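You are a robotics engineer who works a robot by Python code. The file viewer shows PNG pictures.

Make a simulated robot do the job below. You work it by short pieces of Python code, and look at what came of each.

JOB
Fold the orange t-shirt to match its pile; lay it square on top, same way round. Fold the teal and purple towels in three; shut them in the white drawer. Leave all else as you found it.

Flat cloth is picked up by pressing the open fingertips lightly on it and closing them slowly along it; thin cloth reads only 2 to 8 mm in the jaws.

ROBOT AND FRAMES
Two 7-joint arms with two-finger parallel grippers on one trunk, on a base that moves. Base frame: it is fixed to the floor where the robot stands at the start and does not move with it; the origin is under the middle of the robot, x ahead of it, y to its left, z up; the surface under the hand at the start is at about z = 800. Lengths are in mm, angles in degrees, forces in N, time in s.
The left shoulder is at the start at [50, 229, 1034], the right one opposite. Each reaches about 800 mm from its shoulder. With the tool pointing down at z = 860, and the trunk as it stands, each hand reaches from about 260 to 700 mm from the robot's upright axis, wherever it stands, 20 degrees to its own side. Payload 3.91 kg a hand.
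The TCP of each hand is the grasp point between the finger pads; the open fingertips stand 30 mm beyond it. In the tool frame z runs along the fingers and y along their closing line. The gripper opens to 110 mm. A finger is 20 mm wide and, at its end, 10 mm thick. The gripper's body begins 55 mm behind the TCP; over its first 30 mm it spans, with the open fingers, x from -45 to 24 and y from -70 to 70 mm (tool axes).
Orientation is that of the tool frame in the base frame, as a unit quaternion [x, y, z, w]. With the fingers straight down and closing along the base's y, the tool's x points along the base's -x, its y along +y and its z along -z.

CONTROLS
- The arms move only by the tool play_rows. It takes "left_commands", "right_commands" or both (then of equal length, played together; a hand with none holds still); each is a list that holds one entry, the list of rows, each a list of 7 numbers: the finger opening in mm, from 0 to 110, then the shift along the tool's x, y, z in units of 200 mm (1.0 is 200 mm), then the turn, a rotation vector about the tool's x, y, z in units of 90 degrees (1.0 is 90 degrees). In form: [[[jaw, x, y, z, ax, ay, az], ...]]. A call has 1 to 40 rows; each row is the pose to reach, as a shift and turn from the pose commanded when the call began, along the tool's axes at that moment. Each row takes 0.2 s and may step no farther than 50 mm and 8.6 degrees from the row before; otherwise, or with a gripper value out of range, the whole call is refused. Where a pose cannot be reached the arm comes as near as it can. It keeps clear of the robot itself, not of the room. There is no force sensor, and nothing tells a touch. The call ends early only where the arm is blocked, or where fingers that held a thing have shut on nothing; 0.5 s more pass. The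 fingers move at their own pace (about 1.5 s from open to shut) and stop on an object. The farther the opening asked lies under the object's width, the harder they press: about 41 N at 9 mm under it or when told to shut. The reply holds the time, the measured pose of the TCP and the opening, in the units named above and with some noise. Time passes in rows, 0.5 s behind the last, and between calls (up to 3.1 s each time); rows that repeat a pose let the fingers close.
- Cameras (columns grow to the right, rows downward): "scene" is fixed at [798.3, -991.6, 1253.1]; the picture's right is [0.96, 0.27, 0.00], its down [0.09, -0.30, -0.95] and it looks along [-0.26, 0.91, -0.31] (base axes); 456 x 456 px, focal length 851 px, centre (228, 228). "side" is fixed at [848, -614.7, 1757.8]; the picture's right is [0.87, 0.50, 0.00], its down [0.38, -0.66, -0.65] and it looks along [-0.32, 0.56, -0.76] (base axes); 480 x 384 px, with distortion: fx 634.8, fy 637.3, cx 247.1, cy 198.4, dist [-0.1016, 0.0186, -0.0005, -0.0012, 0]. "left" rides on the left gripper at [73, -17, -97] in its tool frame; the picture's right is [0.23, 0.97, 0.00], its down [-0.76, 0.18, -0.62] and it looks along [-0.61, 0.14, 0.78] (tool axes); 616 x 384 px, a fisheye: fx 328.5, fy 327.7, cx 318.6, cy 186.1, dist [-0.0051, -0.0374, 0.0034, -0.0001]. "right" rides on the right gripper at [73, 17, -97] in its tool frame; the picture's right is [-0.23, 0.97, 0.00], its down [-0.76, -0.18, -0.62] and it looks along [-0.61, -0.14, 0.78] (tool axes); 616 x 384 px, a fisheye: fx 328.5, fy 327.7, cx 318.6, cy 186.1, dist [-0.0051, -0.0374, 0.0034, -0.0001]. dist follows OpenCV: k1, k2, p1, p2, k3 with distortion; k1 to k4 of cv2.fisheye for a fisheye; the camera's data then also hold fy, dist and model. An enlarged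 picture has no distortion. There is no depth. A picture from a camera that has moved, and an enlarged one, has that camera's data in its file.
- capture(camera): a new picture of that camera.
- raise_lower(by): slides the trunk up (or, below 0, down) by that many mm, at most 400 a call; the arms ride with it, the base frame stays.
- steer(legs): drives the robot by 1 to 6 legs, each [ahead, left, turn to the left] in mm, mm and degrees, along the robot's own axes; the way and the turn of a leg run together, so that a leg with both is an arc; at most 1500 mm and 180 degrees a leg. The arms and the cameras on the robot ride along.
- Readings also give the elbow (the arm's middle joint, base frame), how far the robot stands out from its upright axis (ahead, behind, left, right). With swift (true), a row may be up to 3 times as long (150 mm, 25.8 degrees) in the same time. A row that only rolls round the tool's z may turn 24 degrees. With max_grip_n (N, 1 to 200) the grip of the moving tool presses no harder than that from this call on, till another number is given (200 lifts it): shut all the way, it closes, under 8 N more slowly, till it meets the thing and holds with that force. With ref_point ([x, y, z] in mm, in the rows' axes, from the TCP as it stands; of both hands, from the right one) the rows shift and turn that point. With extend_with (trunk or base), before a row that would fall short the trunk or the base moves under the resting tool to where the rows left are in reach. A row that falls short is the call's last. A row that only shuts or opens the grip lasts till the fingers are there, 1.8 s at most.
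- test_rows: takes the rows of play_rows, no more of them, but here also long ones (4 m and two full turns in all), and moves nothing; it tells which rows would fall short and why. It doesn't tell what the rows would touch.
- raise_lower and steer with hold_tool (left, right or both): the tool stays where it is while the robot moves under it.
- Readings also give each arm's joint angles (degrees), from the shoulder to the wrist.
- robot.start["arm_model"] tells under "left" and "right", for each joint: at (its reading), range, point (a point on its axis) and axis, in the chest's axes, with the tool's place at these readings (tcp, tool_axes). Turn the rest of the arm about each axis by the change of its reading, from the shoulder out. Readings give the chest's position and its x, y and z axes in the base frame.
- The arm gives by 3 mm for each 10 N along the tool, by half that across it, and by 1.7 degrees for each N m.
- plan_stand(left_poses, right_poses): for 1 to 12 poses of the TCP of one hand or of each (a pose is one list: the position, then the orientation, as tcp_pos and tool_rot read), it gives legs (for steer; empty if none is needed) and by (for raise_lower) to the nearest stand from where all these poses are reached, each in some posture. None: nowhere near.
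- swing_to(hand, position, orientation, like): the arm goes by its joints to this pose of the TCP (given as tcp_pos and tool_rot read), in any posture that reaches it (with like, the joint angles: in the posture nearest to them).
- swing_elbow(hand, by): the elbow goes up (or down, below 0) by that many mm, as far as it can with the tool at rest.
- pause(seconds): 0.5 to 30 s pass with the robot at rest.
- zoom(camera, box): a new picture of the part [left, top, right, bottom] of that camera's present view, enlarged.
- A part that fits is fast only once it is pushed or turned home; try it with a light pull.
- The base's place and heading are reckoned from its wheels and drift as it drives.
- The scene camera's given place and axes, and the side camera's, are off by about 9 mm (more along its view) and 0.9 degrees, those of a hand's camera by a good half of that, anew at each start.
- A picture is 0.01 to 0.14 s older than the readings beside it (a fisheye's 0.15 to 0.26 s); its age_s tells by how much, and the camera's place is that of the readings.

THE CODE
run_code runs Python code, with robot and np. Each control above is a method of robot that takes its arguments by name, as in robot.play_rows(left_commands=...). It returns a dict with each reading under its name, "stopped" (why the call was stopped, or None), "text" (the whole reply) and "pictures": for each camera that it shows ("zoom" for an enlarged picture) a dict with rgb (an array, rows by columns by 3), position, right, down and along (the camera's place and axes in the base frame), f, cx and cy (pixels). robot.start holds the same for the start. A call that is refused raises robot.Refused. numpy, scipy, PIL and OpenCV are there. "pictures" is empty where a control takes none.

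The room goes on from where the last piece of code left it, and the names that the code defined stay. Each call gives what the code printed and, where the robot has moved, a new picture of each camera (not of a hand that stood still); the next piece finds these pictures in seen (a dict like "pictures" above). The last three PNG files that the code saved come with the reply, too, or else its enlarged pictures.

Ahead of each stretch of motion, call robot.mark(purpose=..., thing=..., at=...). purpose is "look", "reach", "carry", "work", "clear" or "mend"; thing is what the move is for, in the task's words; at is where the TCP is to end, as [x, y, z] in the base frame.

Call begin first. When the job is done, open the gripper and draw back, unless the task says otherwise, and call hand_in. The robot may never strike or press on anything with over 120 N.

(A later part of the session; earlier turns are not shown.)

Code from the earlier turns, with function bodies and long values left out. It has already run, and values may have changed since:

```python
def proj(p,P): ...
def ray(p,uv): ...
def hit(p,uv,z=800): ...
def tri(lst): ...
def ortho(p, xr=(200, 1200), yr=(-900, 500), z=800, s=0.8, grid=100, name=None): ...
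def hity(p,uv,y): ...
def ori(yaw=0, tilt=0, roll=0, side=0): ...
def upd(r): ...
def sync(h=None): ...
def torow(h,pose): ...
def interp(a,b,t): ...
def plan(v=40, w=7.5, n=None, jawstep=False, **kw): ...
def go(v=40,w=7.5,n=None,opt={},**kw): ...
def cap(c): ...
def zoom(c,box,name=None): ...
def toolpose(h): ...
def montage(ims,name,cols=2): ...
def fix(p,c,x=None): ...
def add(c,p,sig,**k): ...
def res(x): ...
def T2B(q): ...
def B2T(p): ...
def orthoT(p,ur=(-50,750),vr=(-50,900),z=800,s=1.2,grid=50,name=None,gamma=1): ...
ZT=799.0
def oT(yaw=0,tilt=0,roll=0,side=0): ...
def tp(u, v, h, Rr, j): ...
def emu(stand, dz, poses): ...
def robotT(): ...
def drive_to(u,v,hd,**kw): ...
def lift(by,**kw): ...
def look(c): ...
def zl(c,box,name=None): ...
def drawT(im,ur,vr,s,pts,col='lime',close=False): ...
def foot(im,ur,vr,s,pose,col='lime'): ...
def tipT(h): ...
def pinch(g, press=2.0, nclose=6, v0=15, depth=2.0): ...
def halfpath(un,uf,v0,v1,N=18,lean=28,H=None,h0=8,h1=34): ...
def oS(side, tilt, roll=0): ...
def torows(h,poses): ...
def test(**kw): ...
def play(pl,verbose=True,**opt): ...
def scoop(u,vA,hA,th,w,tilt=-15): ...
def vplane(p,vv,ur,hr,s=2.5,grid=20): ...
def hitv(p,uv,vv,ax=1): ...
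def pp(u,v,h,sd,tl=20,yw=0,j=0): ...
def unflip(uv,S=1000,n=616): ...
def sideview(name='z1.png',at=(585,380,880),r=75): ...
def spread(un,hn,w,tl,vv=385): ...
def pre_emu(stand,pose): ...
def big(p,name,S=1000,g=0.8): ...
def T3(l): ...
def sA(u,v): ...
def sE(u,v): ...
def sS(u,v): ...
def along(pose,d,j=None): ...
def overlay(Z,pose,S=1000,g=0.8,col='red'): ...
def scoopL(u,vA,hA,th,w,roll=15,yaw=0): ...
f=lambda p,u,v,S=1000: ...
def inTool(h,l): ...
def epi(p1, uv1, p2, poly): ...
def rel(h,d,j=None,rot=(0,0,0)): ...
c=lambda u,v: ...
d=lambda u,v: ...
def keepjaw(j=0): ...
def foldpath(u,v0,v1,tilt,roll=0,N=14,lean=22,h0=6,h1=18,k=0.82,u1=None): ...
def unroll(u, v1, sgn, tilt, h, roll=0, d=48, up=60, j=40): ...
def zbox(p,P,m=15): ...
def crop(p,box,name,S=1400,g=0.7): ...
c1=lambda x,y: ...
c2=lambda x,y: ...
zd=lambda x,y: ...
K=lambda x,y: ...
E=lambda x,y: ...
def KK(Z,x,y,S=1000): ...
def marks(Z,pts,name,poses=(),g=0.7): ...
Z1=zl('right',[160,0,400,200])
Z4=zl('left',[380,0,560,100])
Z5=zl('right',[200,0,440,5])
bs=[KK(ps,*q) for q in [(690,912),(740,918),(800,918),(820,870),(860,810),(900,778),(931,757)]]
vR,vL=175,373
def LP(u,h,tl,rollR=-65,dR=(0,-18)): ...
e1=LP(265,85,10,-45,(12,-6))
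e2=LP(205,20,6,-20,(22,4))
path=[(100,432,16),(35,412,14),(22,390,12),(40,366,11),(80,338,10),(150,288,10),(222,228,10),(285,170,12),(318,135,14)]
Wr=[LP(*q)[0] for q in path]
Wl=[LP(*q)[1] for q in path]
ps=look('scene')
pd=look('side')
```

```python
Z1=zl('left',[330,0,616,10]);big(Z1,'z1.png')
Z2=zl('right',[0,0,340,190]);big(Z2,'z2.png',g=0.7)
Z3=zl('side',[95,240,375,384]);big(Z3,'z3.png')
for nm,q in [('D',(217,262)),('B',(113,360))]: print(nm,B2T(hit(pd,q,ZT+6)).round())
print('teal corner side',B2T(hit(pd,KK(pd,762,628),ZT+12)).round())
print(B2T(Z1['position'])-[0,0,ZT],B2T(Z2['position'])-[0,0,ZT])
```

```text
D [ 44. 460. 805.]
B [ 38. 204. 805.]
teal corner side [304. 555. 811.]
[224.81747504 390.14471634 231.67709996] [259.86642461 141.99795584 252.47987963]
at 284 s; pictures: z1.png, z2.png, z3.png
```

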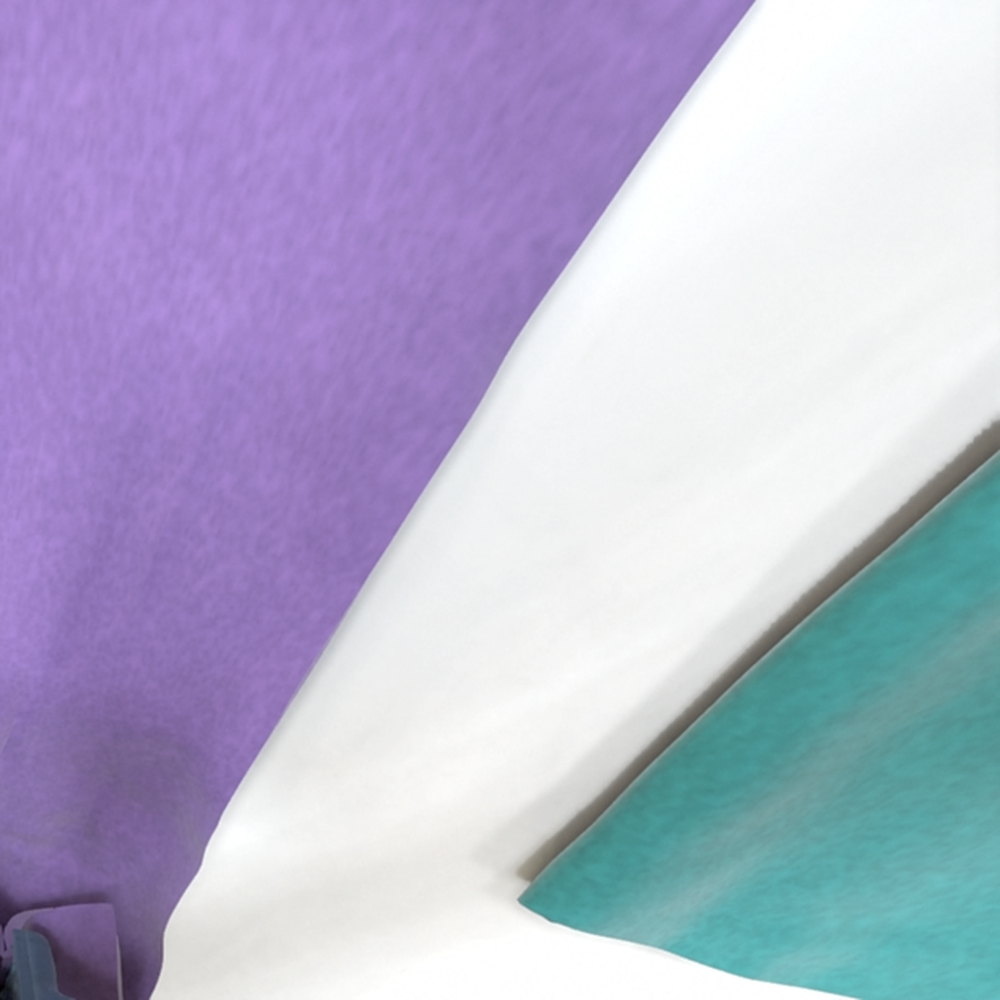

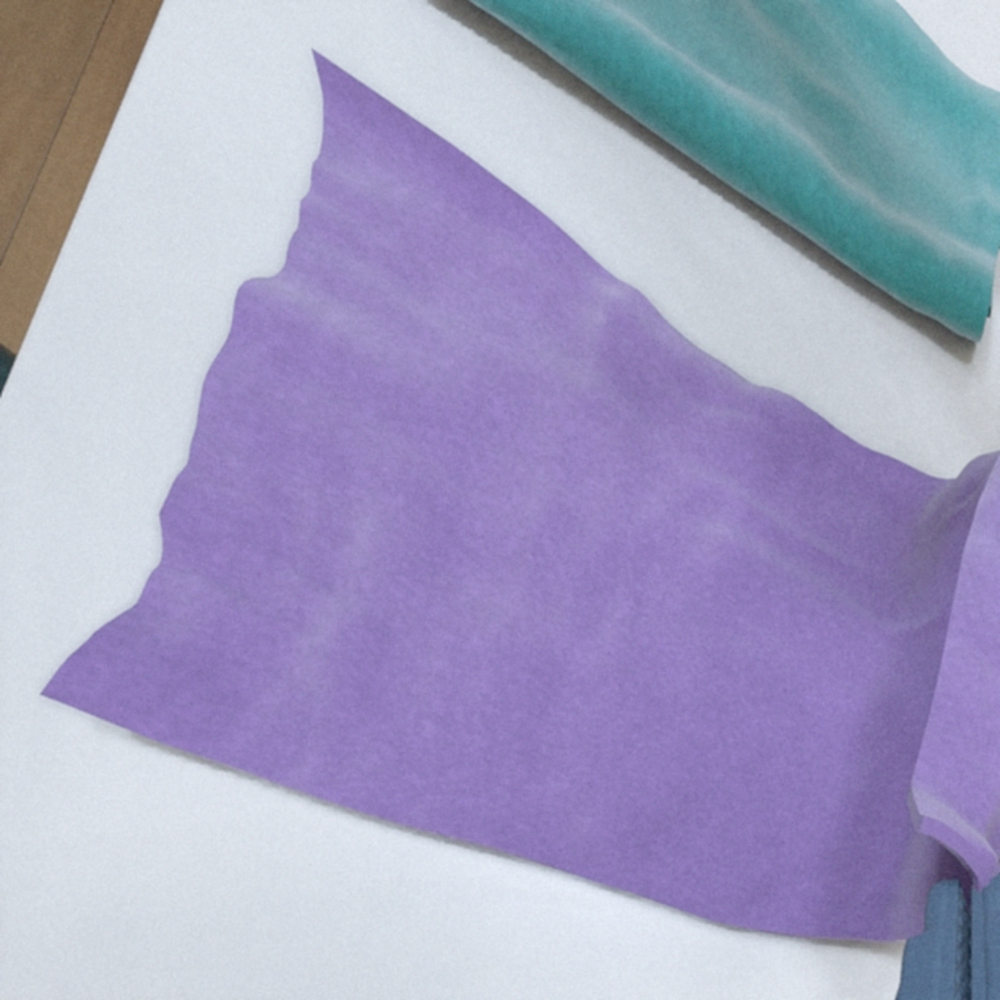

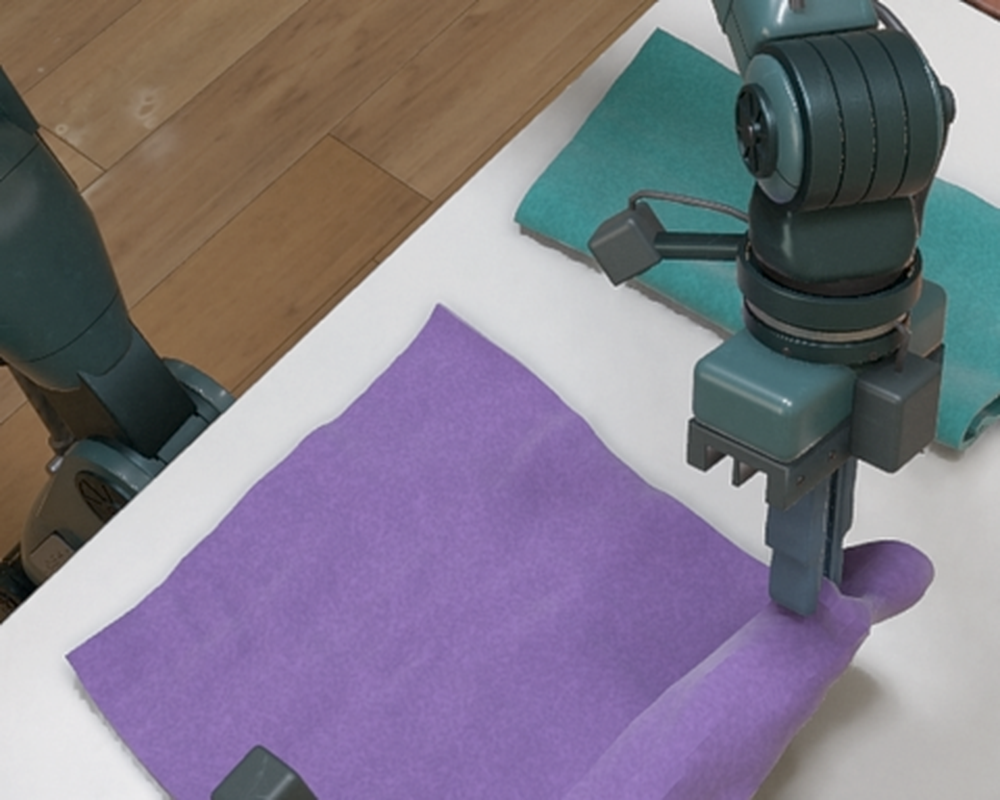

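```python
i1=orthoT(Z2,(-20,380),(120,560),z=ZT+6,s=2,grid=50,gamma=0.7);i2=orthoT(Z3,(-20,380),(120,560),z=ZT+6,s=2,grid=50)
montage([i1,i2],'o.png')
print('B',T3([(Z2,K(40,694)),(Z3,KK(Z3,66,657))]),'D',T3([(Z2,K(312,49)),(Z3,KK(Z3,440,304))]))
print('teal',B2T(hit(Z2,K(975,342),ZT+8)).round(),B2T(hit(Z1,K(520,902),ZT+14)).round())
Z4=zl('scene',[250,300,456,456]);big(Z4,'z4.png')
Z5=zl('left',[300,20,520,240]);big(Z5,'z5.png',g=0.6)
```

```text
B (array([ 42., 197.,  10.]), [4.9, 4.9]) D (array([ 39., 468.,  -7.]), [0.2, 0.2])
teal [308. 541. 807.] [310. 546. 813.]
at 284 s; pictures: o.png, z4.png, z5.png
```

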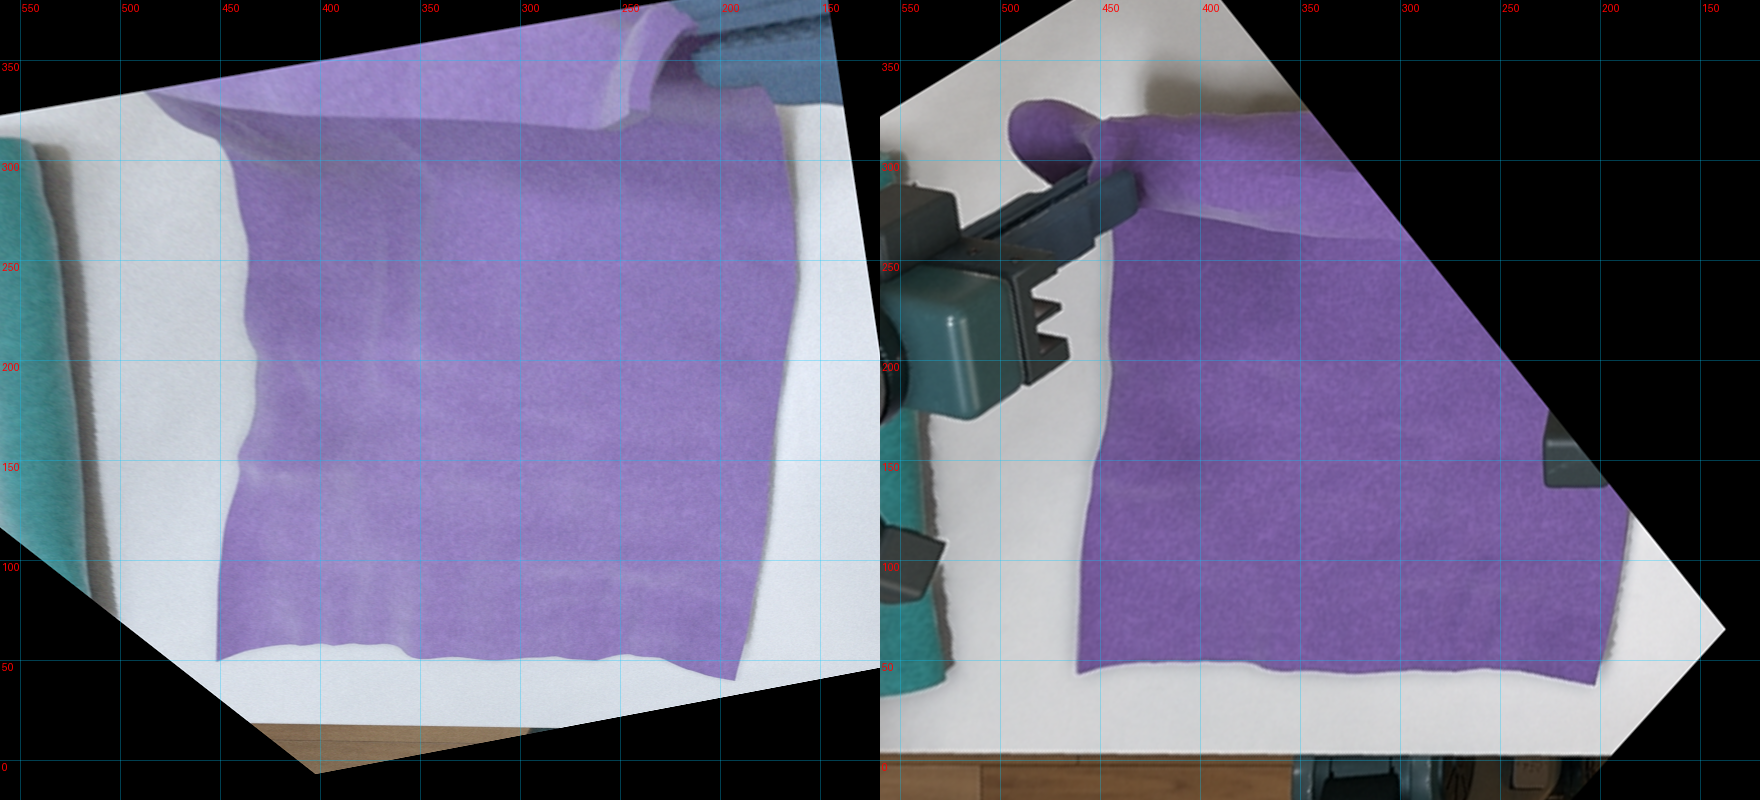

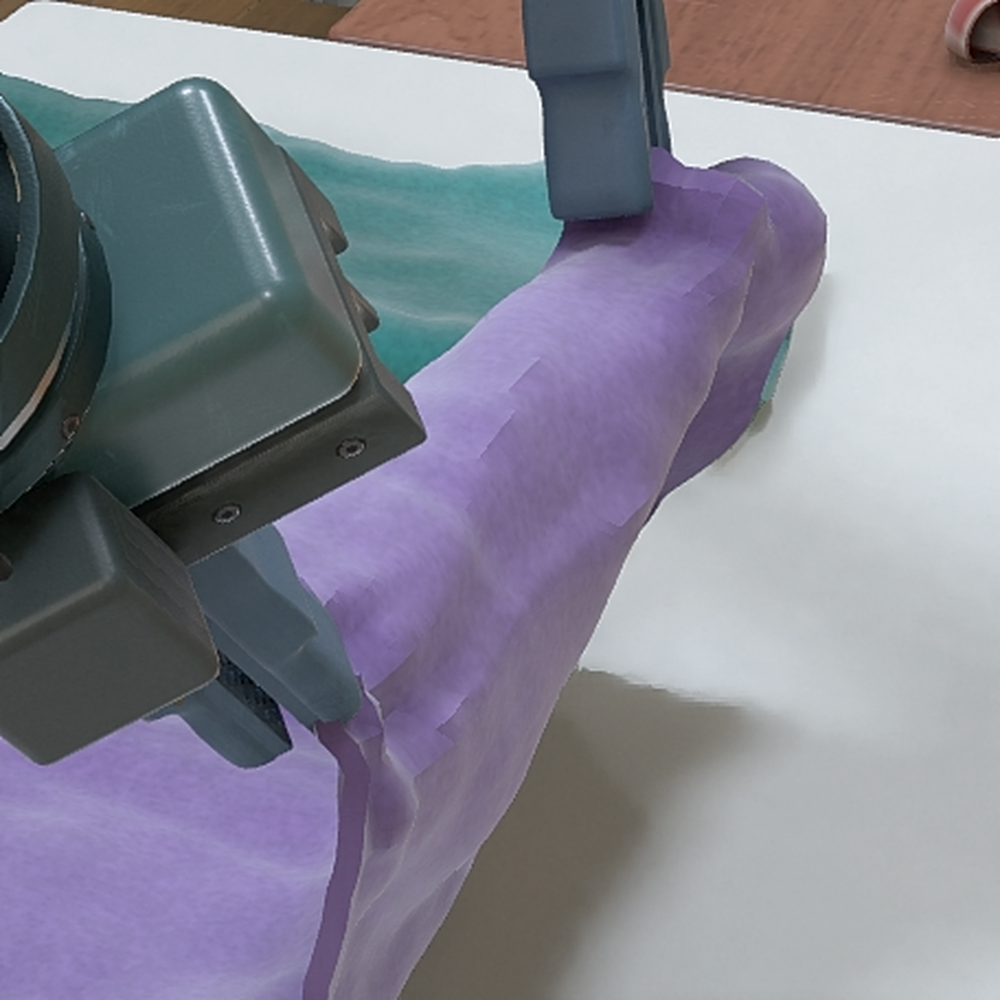

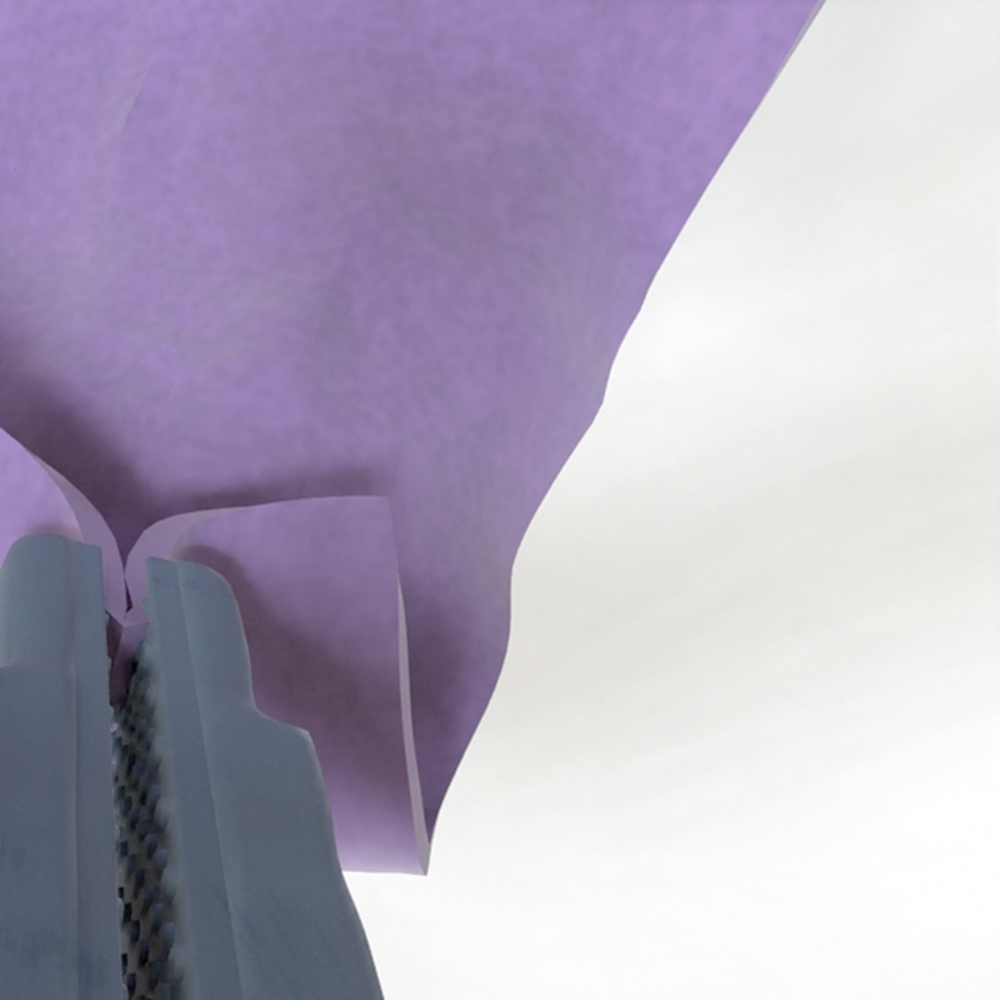

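```python
Wr=[tp(306,179,98,oT(tilt=14,side=42,roll=-55),0),tp(279,182,70,oT(tilt=10,side=42,roll=-38),0),tp(256,185,42,oT(tilt=7,side=42,roll=-22),0),tp(244,186,20,oT(tilt=4,side=42,roll=-10),0),None]
Wl=[tp(298,376,112,oT(tilt=12,side=-16),0),tp(264,380,78,oT(tilt=10,side=-13),0),tp(238,383,44,oT(tilt=8,side=-10),0),tp(224,384,16,oT(tilt=5,side=-7),0),None]
print(test(right=Wr[:4],left=Wl[:4])[:300])
robot.mark(purpose='work',thing='purple towel',at=[float(x) for x in Wr[3][0]])
go(v=[20,24,22,16,10],n=[0,0,0,0,2],right=Wr,left=Wl)
Z1=zl('left',[150,0,616,300]);big(Z1,'z1.png',g=0.7)
Z3=zl('side',[95,240,375,384]);big(Z3,'z3.png')
Z2=zl('right',[60,0,560,250]);big(Z2,'z2.png',g=0.7)
```

```text
every row is in reach
right tip [243.8 187.2  19.9] err [-0.1  1.2 -0.1] 0.1 open 2.4 J [50.2, 24.8, -44.9, 62.5, -94.1, 74.8, -154.1]
left tip [223.5 382.6  15.8] err [-0.6 -1.1 -0.3] 0.4 open 3.5 J [84.7, 23.3, -104.6, 73.9, 90.8, -63.9, 50.4]
t 286.5
at 287 s; pictures: scene, right, left, side, z1.png, z3.png, z2.png
```

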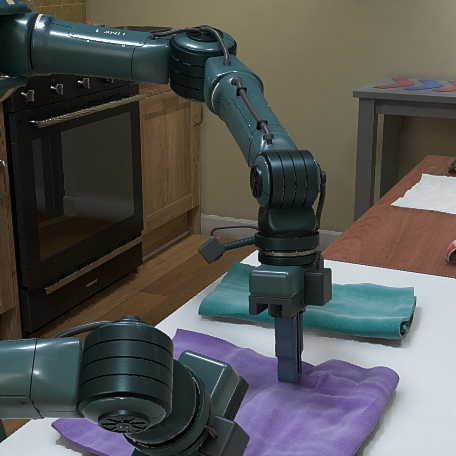

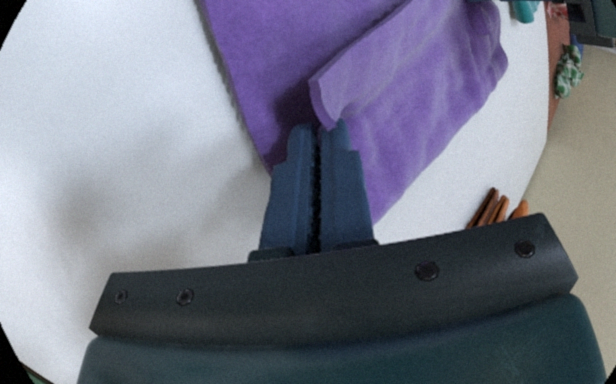

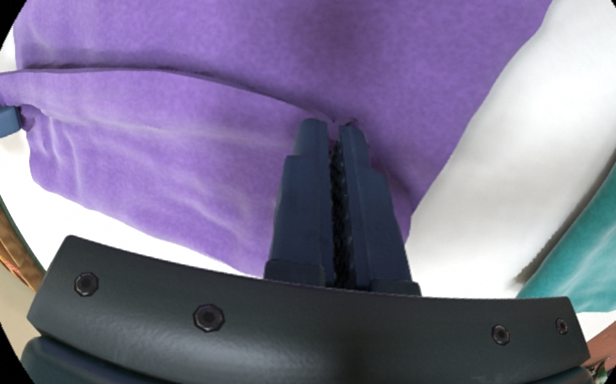

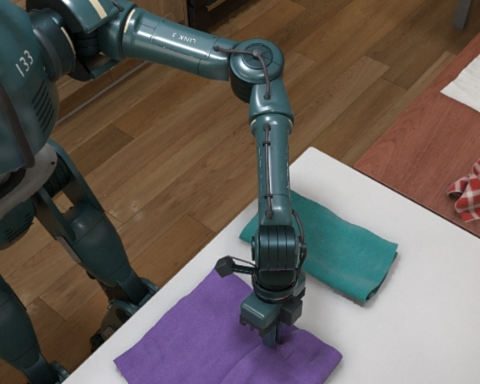

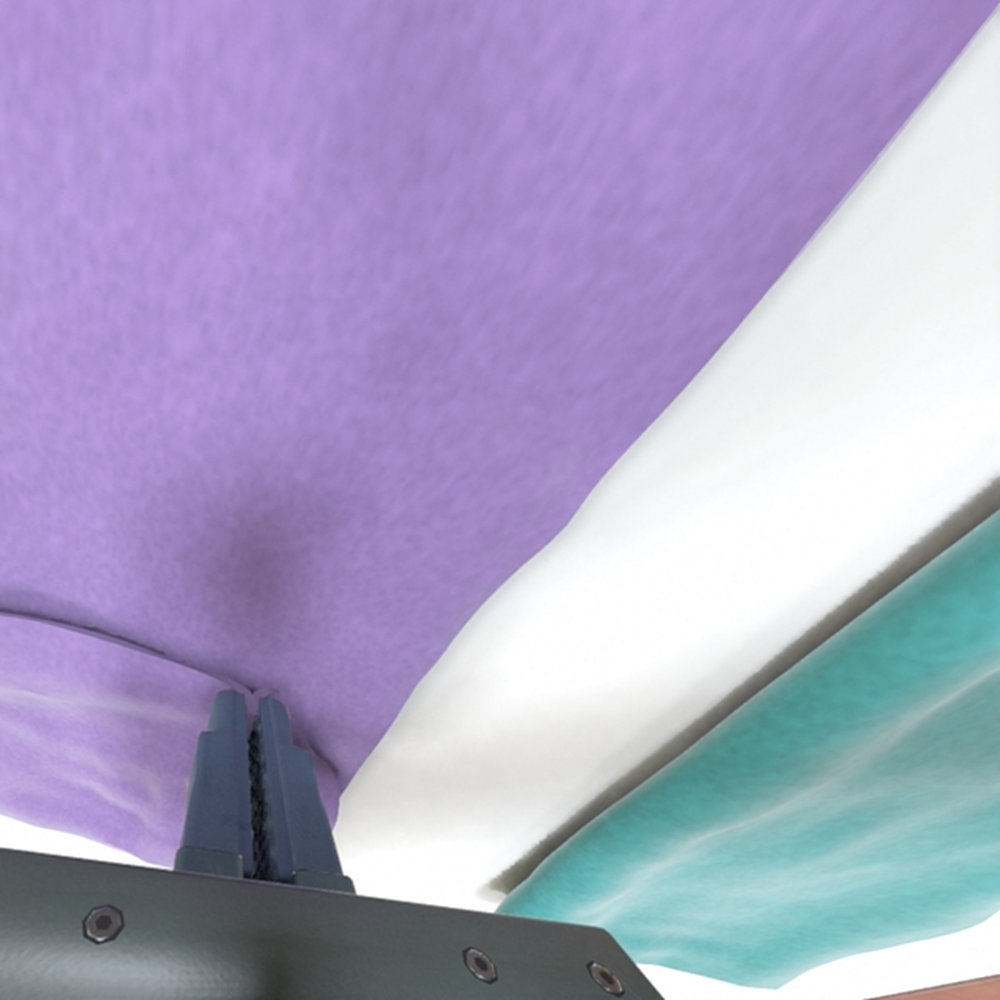

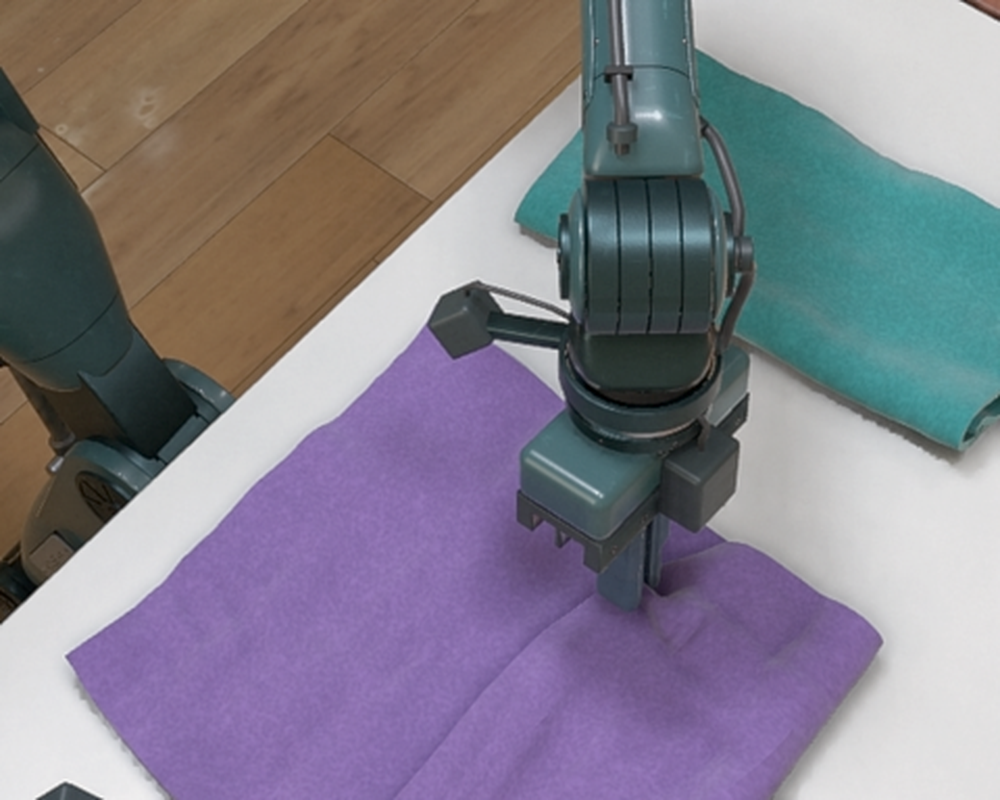

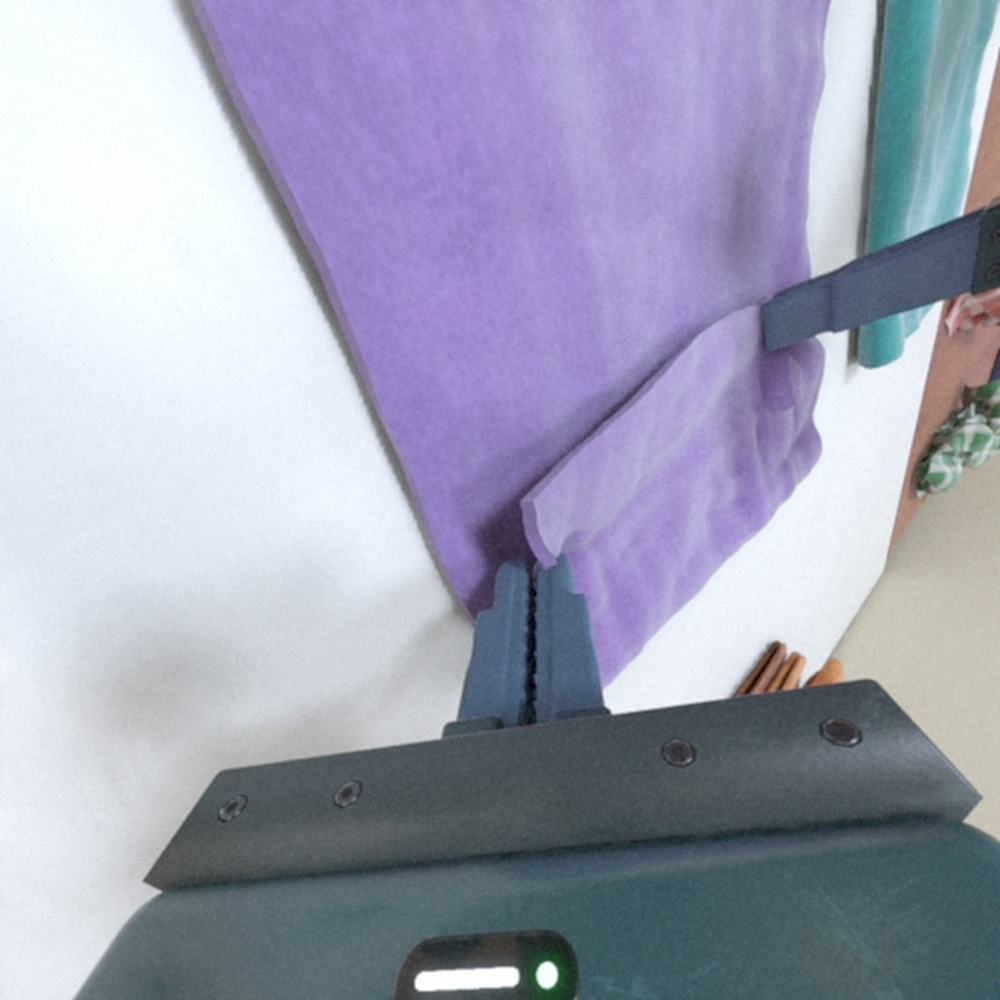

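```python
pl=look('left');pr=look('right')
i1=orthoT(pl,(120,380),(130,480),z=ZT+11,s=2.5,grid=50,gamma=0.7);i2=orthoT(Z3,(120,380),(130,480),z=ZT+11,s=2.5,grid=50);i3=orthoT(Z2,(120,380),(130,480),z=ZT+11,s=2.5,grid=50,gamma=0.7)
montage([i1,i2,i3],'o.png')
Z5=zl('left',[310,90,450,250]);big(Z5,'z5.png',g=0.5)
Z4=zl('scene',[270,330,410,440]);big(Z4,'z4.png',g=0.7)
```

```text
at 287 s; pictures: o.png, z5.png, z4.png
```

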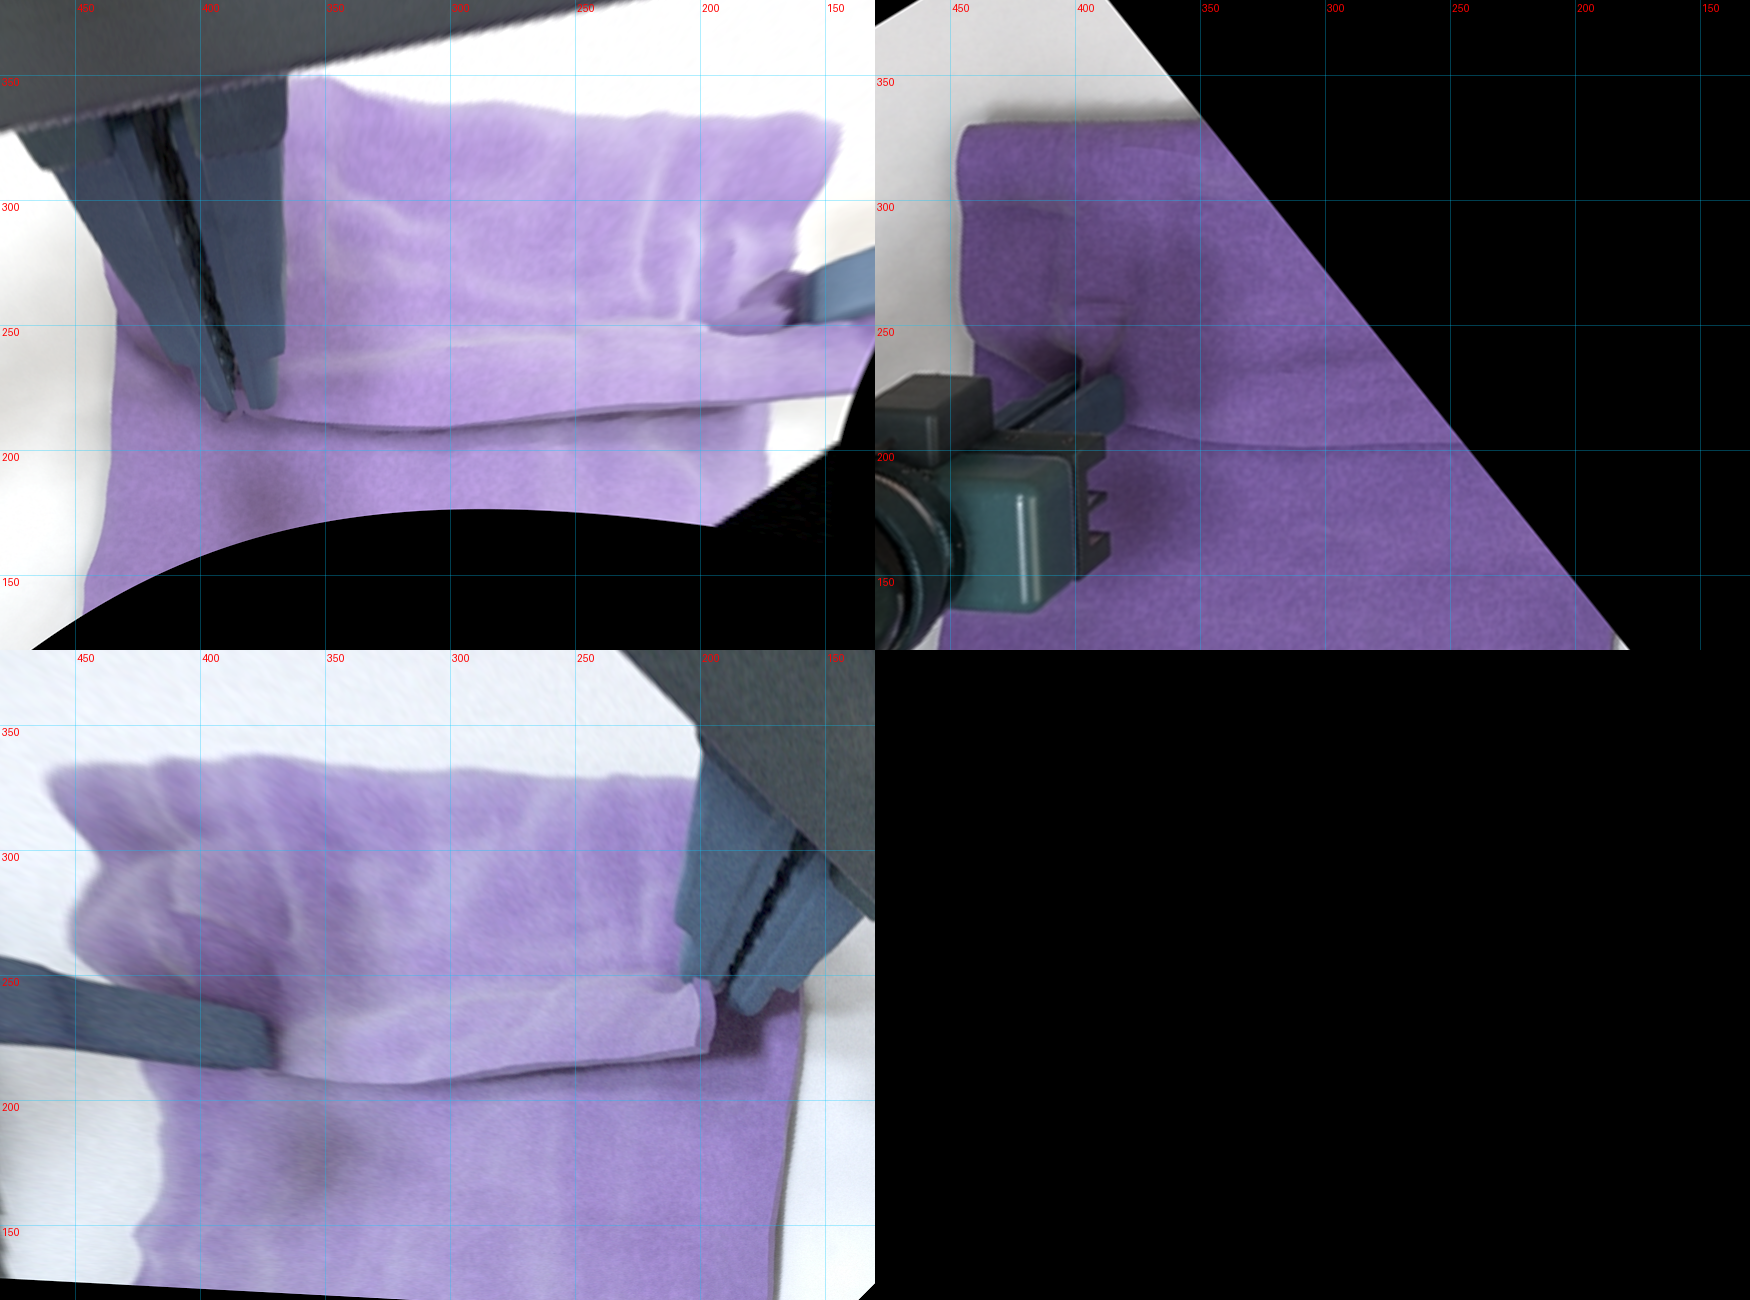

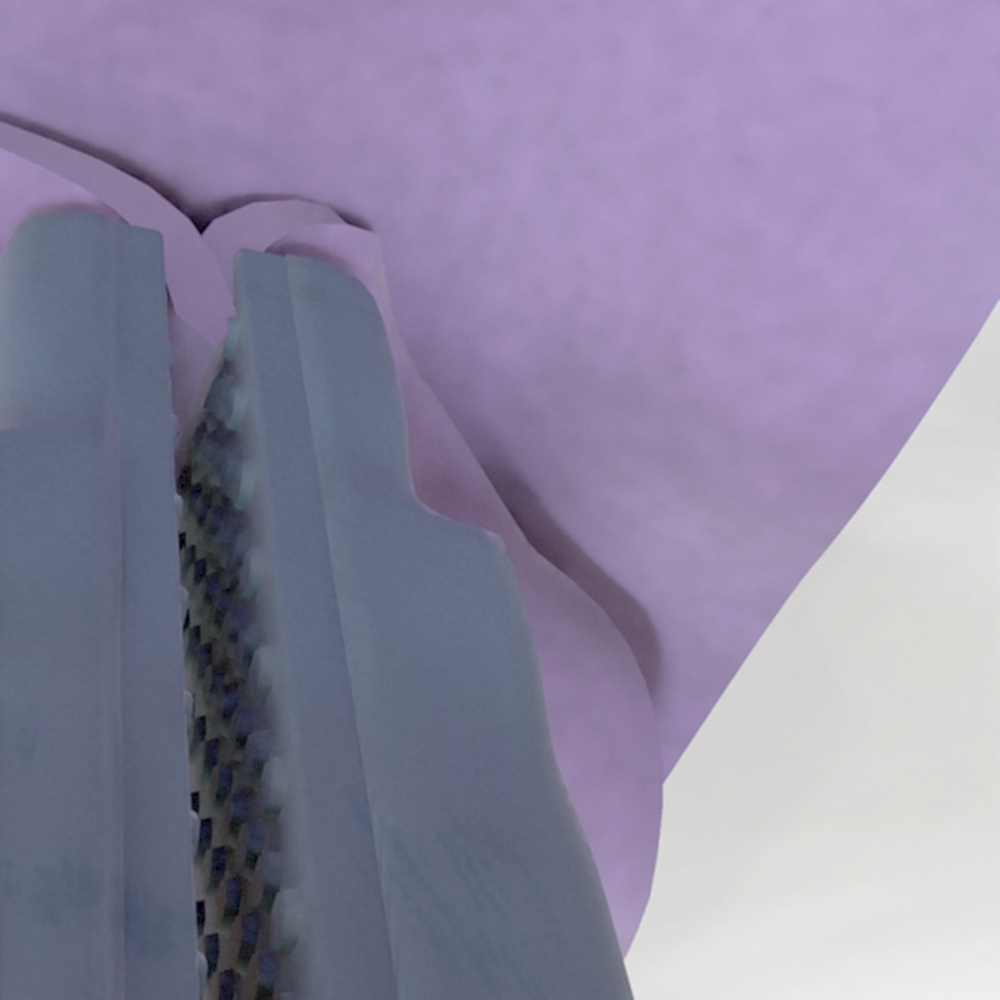

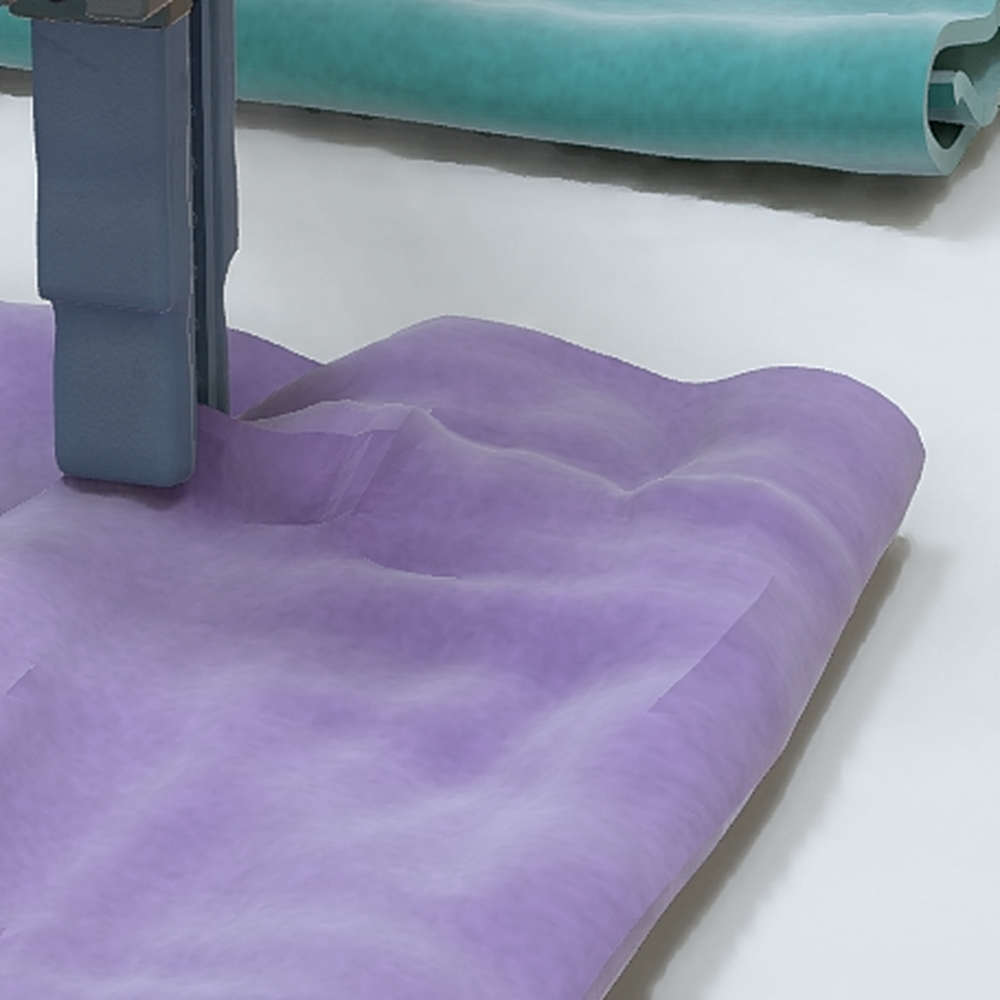

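```python
robot.mark(purpose='mend',thing='purple towel corner',at=[float(x) for x in tp(224,384,16,oT(),0)[0]])
Wl=[tp(222,384,50,oT(tilt=-3,side=14),0),None]
print(test(left=Wl[:1])[:200])
go(v=14,n=[0,2],left=Wl)
Z5=zl('left',[290,60,490,260]);big(Z5,'z5.png',g=0.5)
Z4=zl('scene',[250,310,410,440]);big(Z4,'z4.png',g=0.7)
```

```text
every row is in reach
left tip [221.4 383.2  50. ] err [-0.6 -0.7  0. ] 0.2 open 3.5 J [89.0, 7.2, -108.4, 57.5, 92.6, -86.5, 50.3]
t 287.6
at 288 s; pictures: scene, left, side, z5.png, z4.png
```

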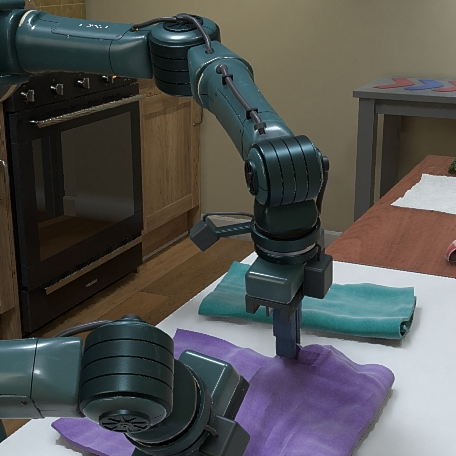

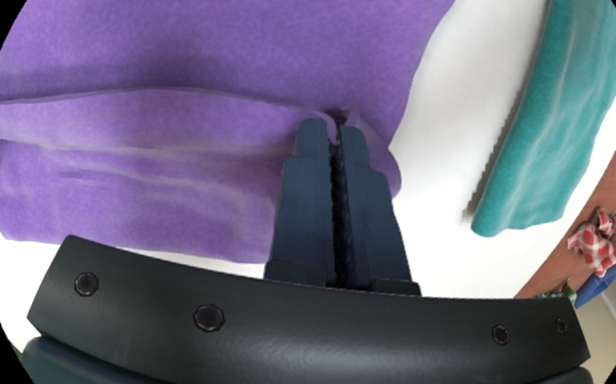

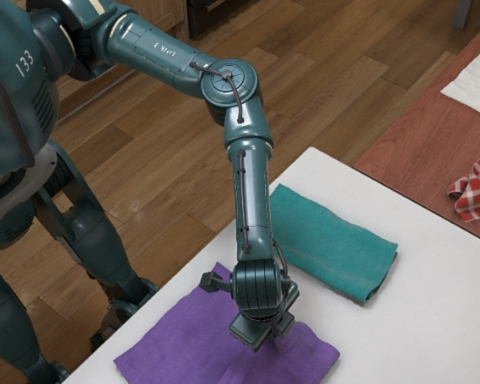

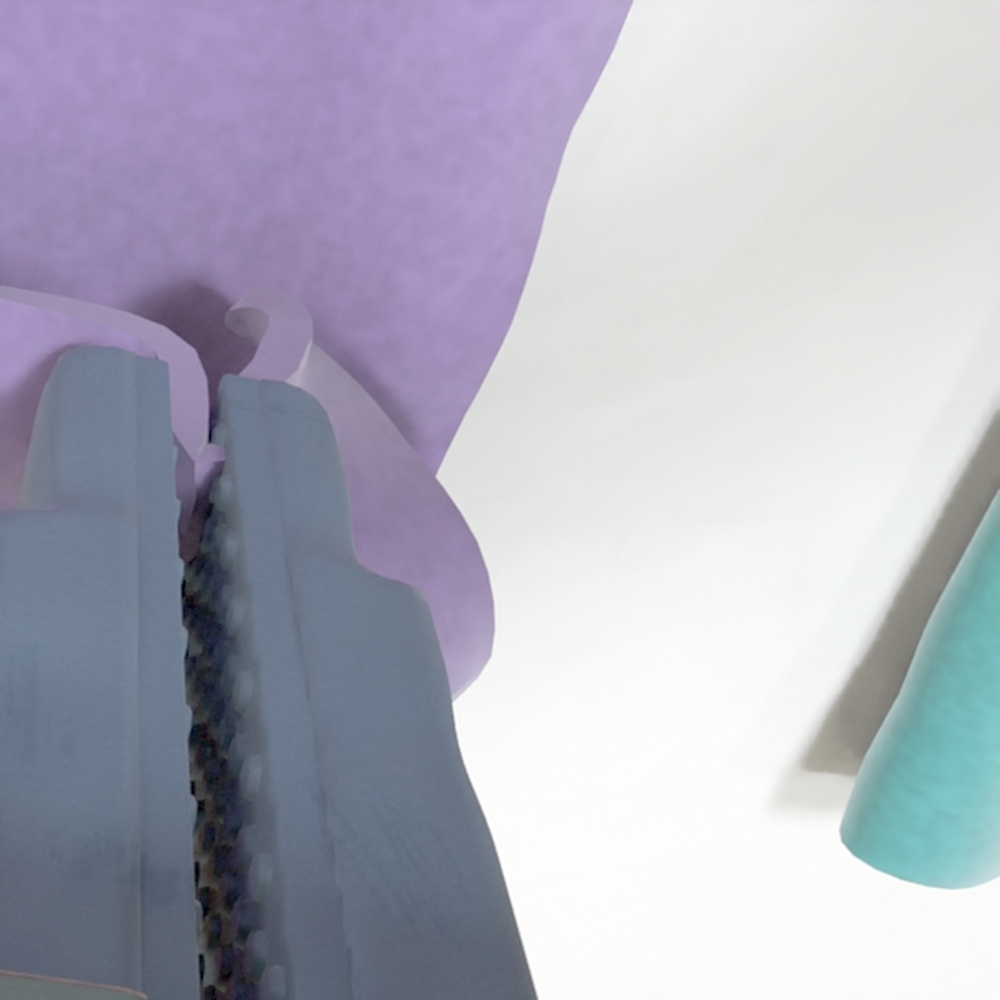

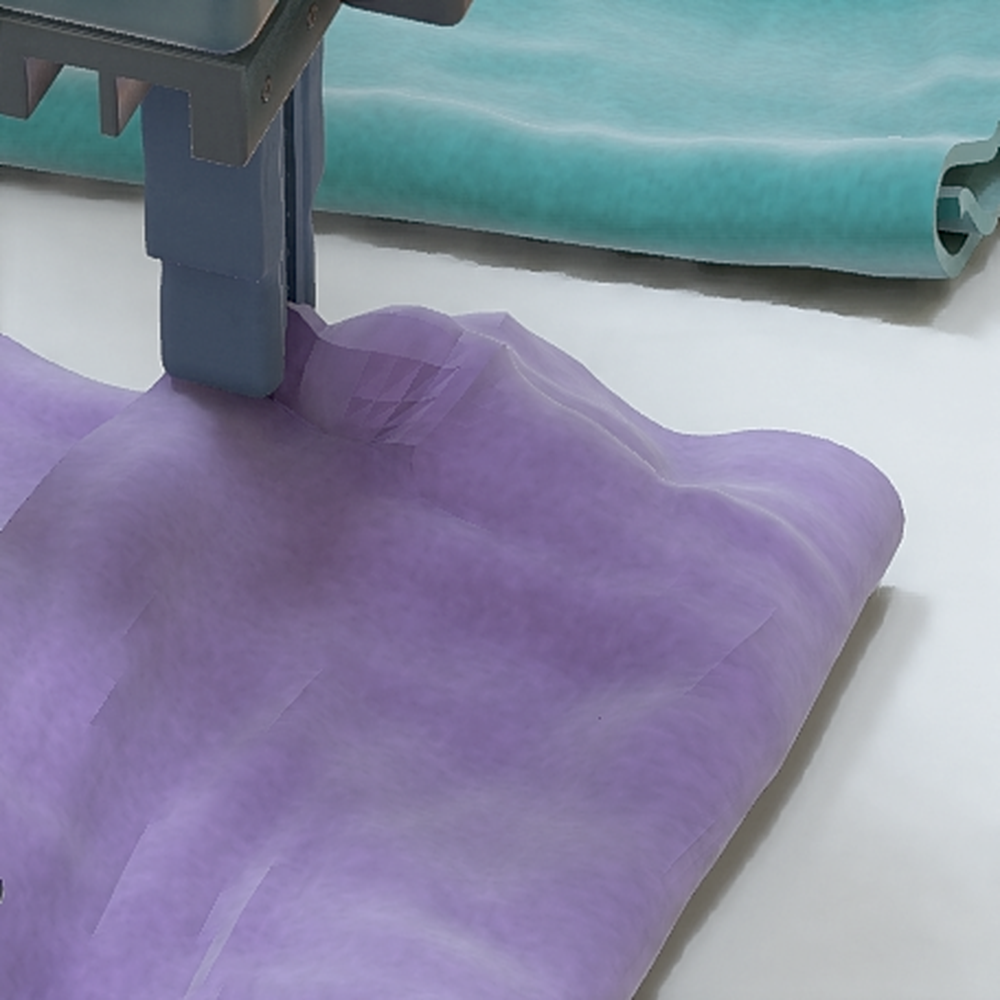

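```python
Wl=[tp(250,382,85,oT(tilt=5,side=38),0),None]
print(test(left=Wl[:1])[:200])
go(v=16,n=[0,2],left=Wl)
Z5=zl('left',[270,20,510,260]);big(Z5,'z5.png',g=0.5)
Z4=zl('scene',[250,290,410,440]);big(Z4,'z4.png',g=0.7)
Z6=zl('right',[380,0,560,100]);big(Z6,'z6.png',g=0.6)
```

```text
every row is in reach
left tip [249.5 378.3  85.2] err [-0.9 -3.5  0.3] 0.5 open 3.5 J [88.7, -11.5, -117.4, 36.9, 82.9, -98.3, 49.5]
t 289.0
at 289 s; pictures: scene, left, side, z5.png, z4.png, z6.png
```

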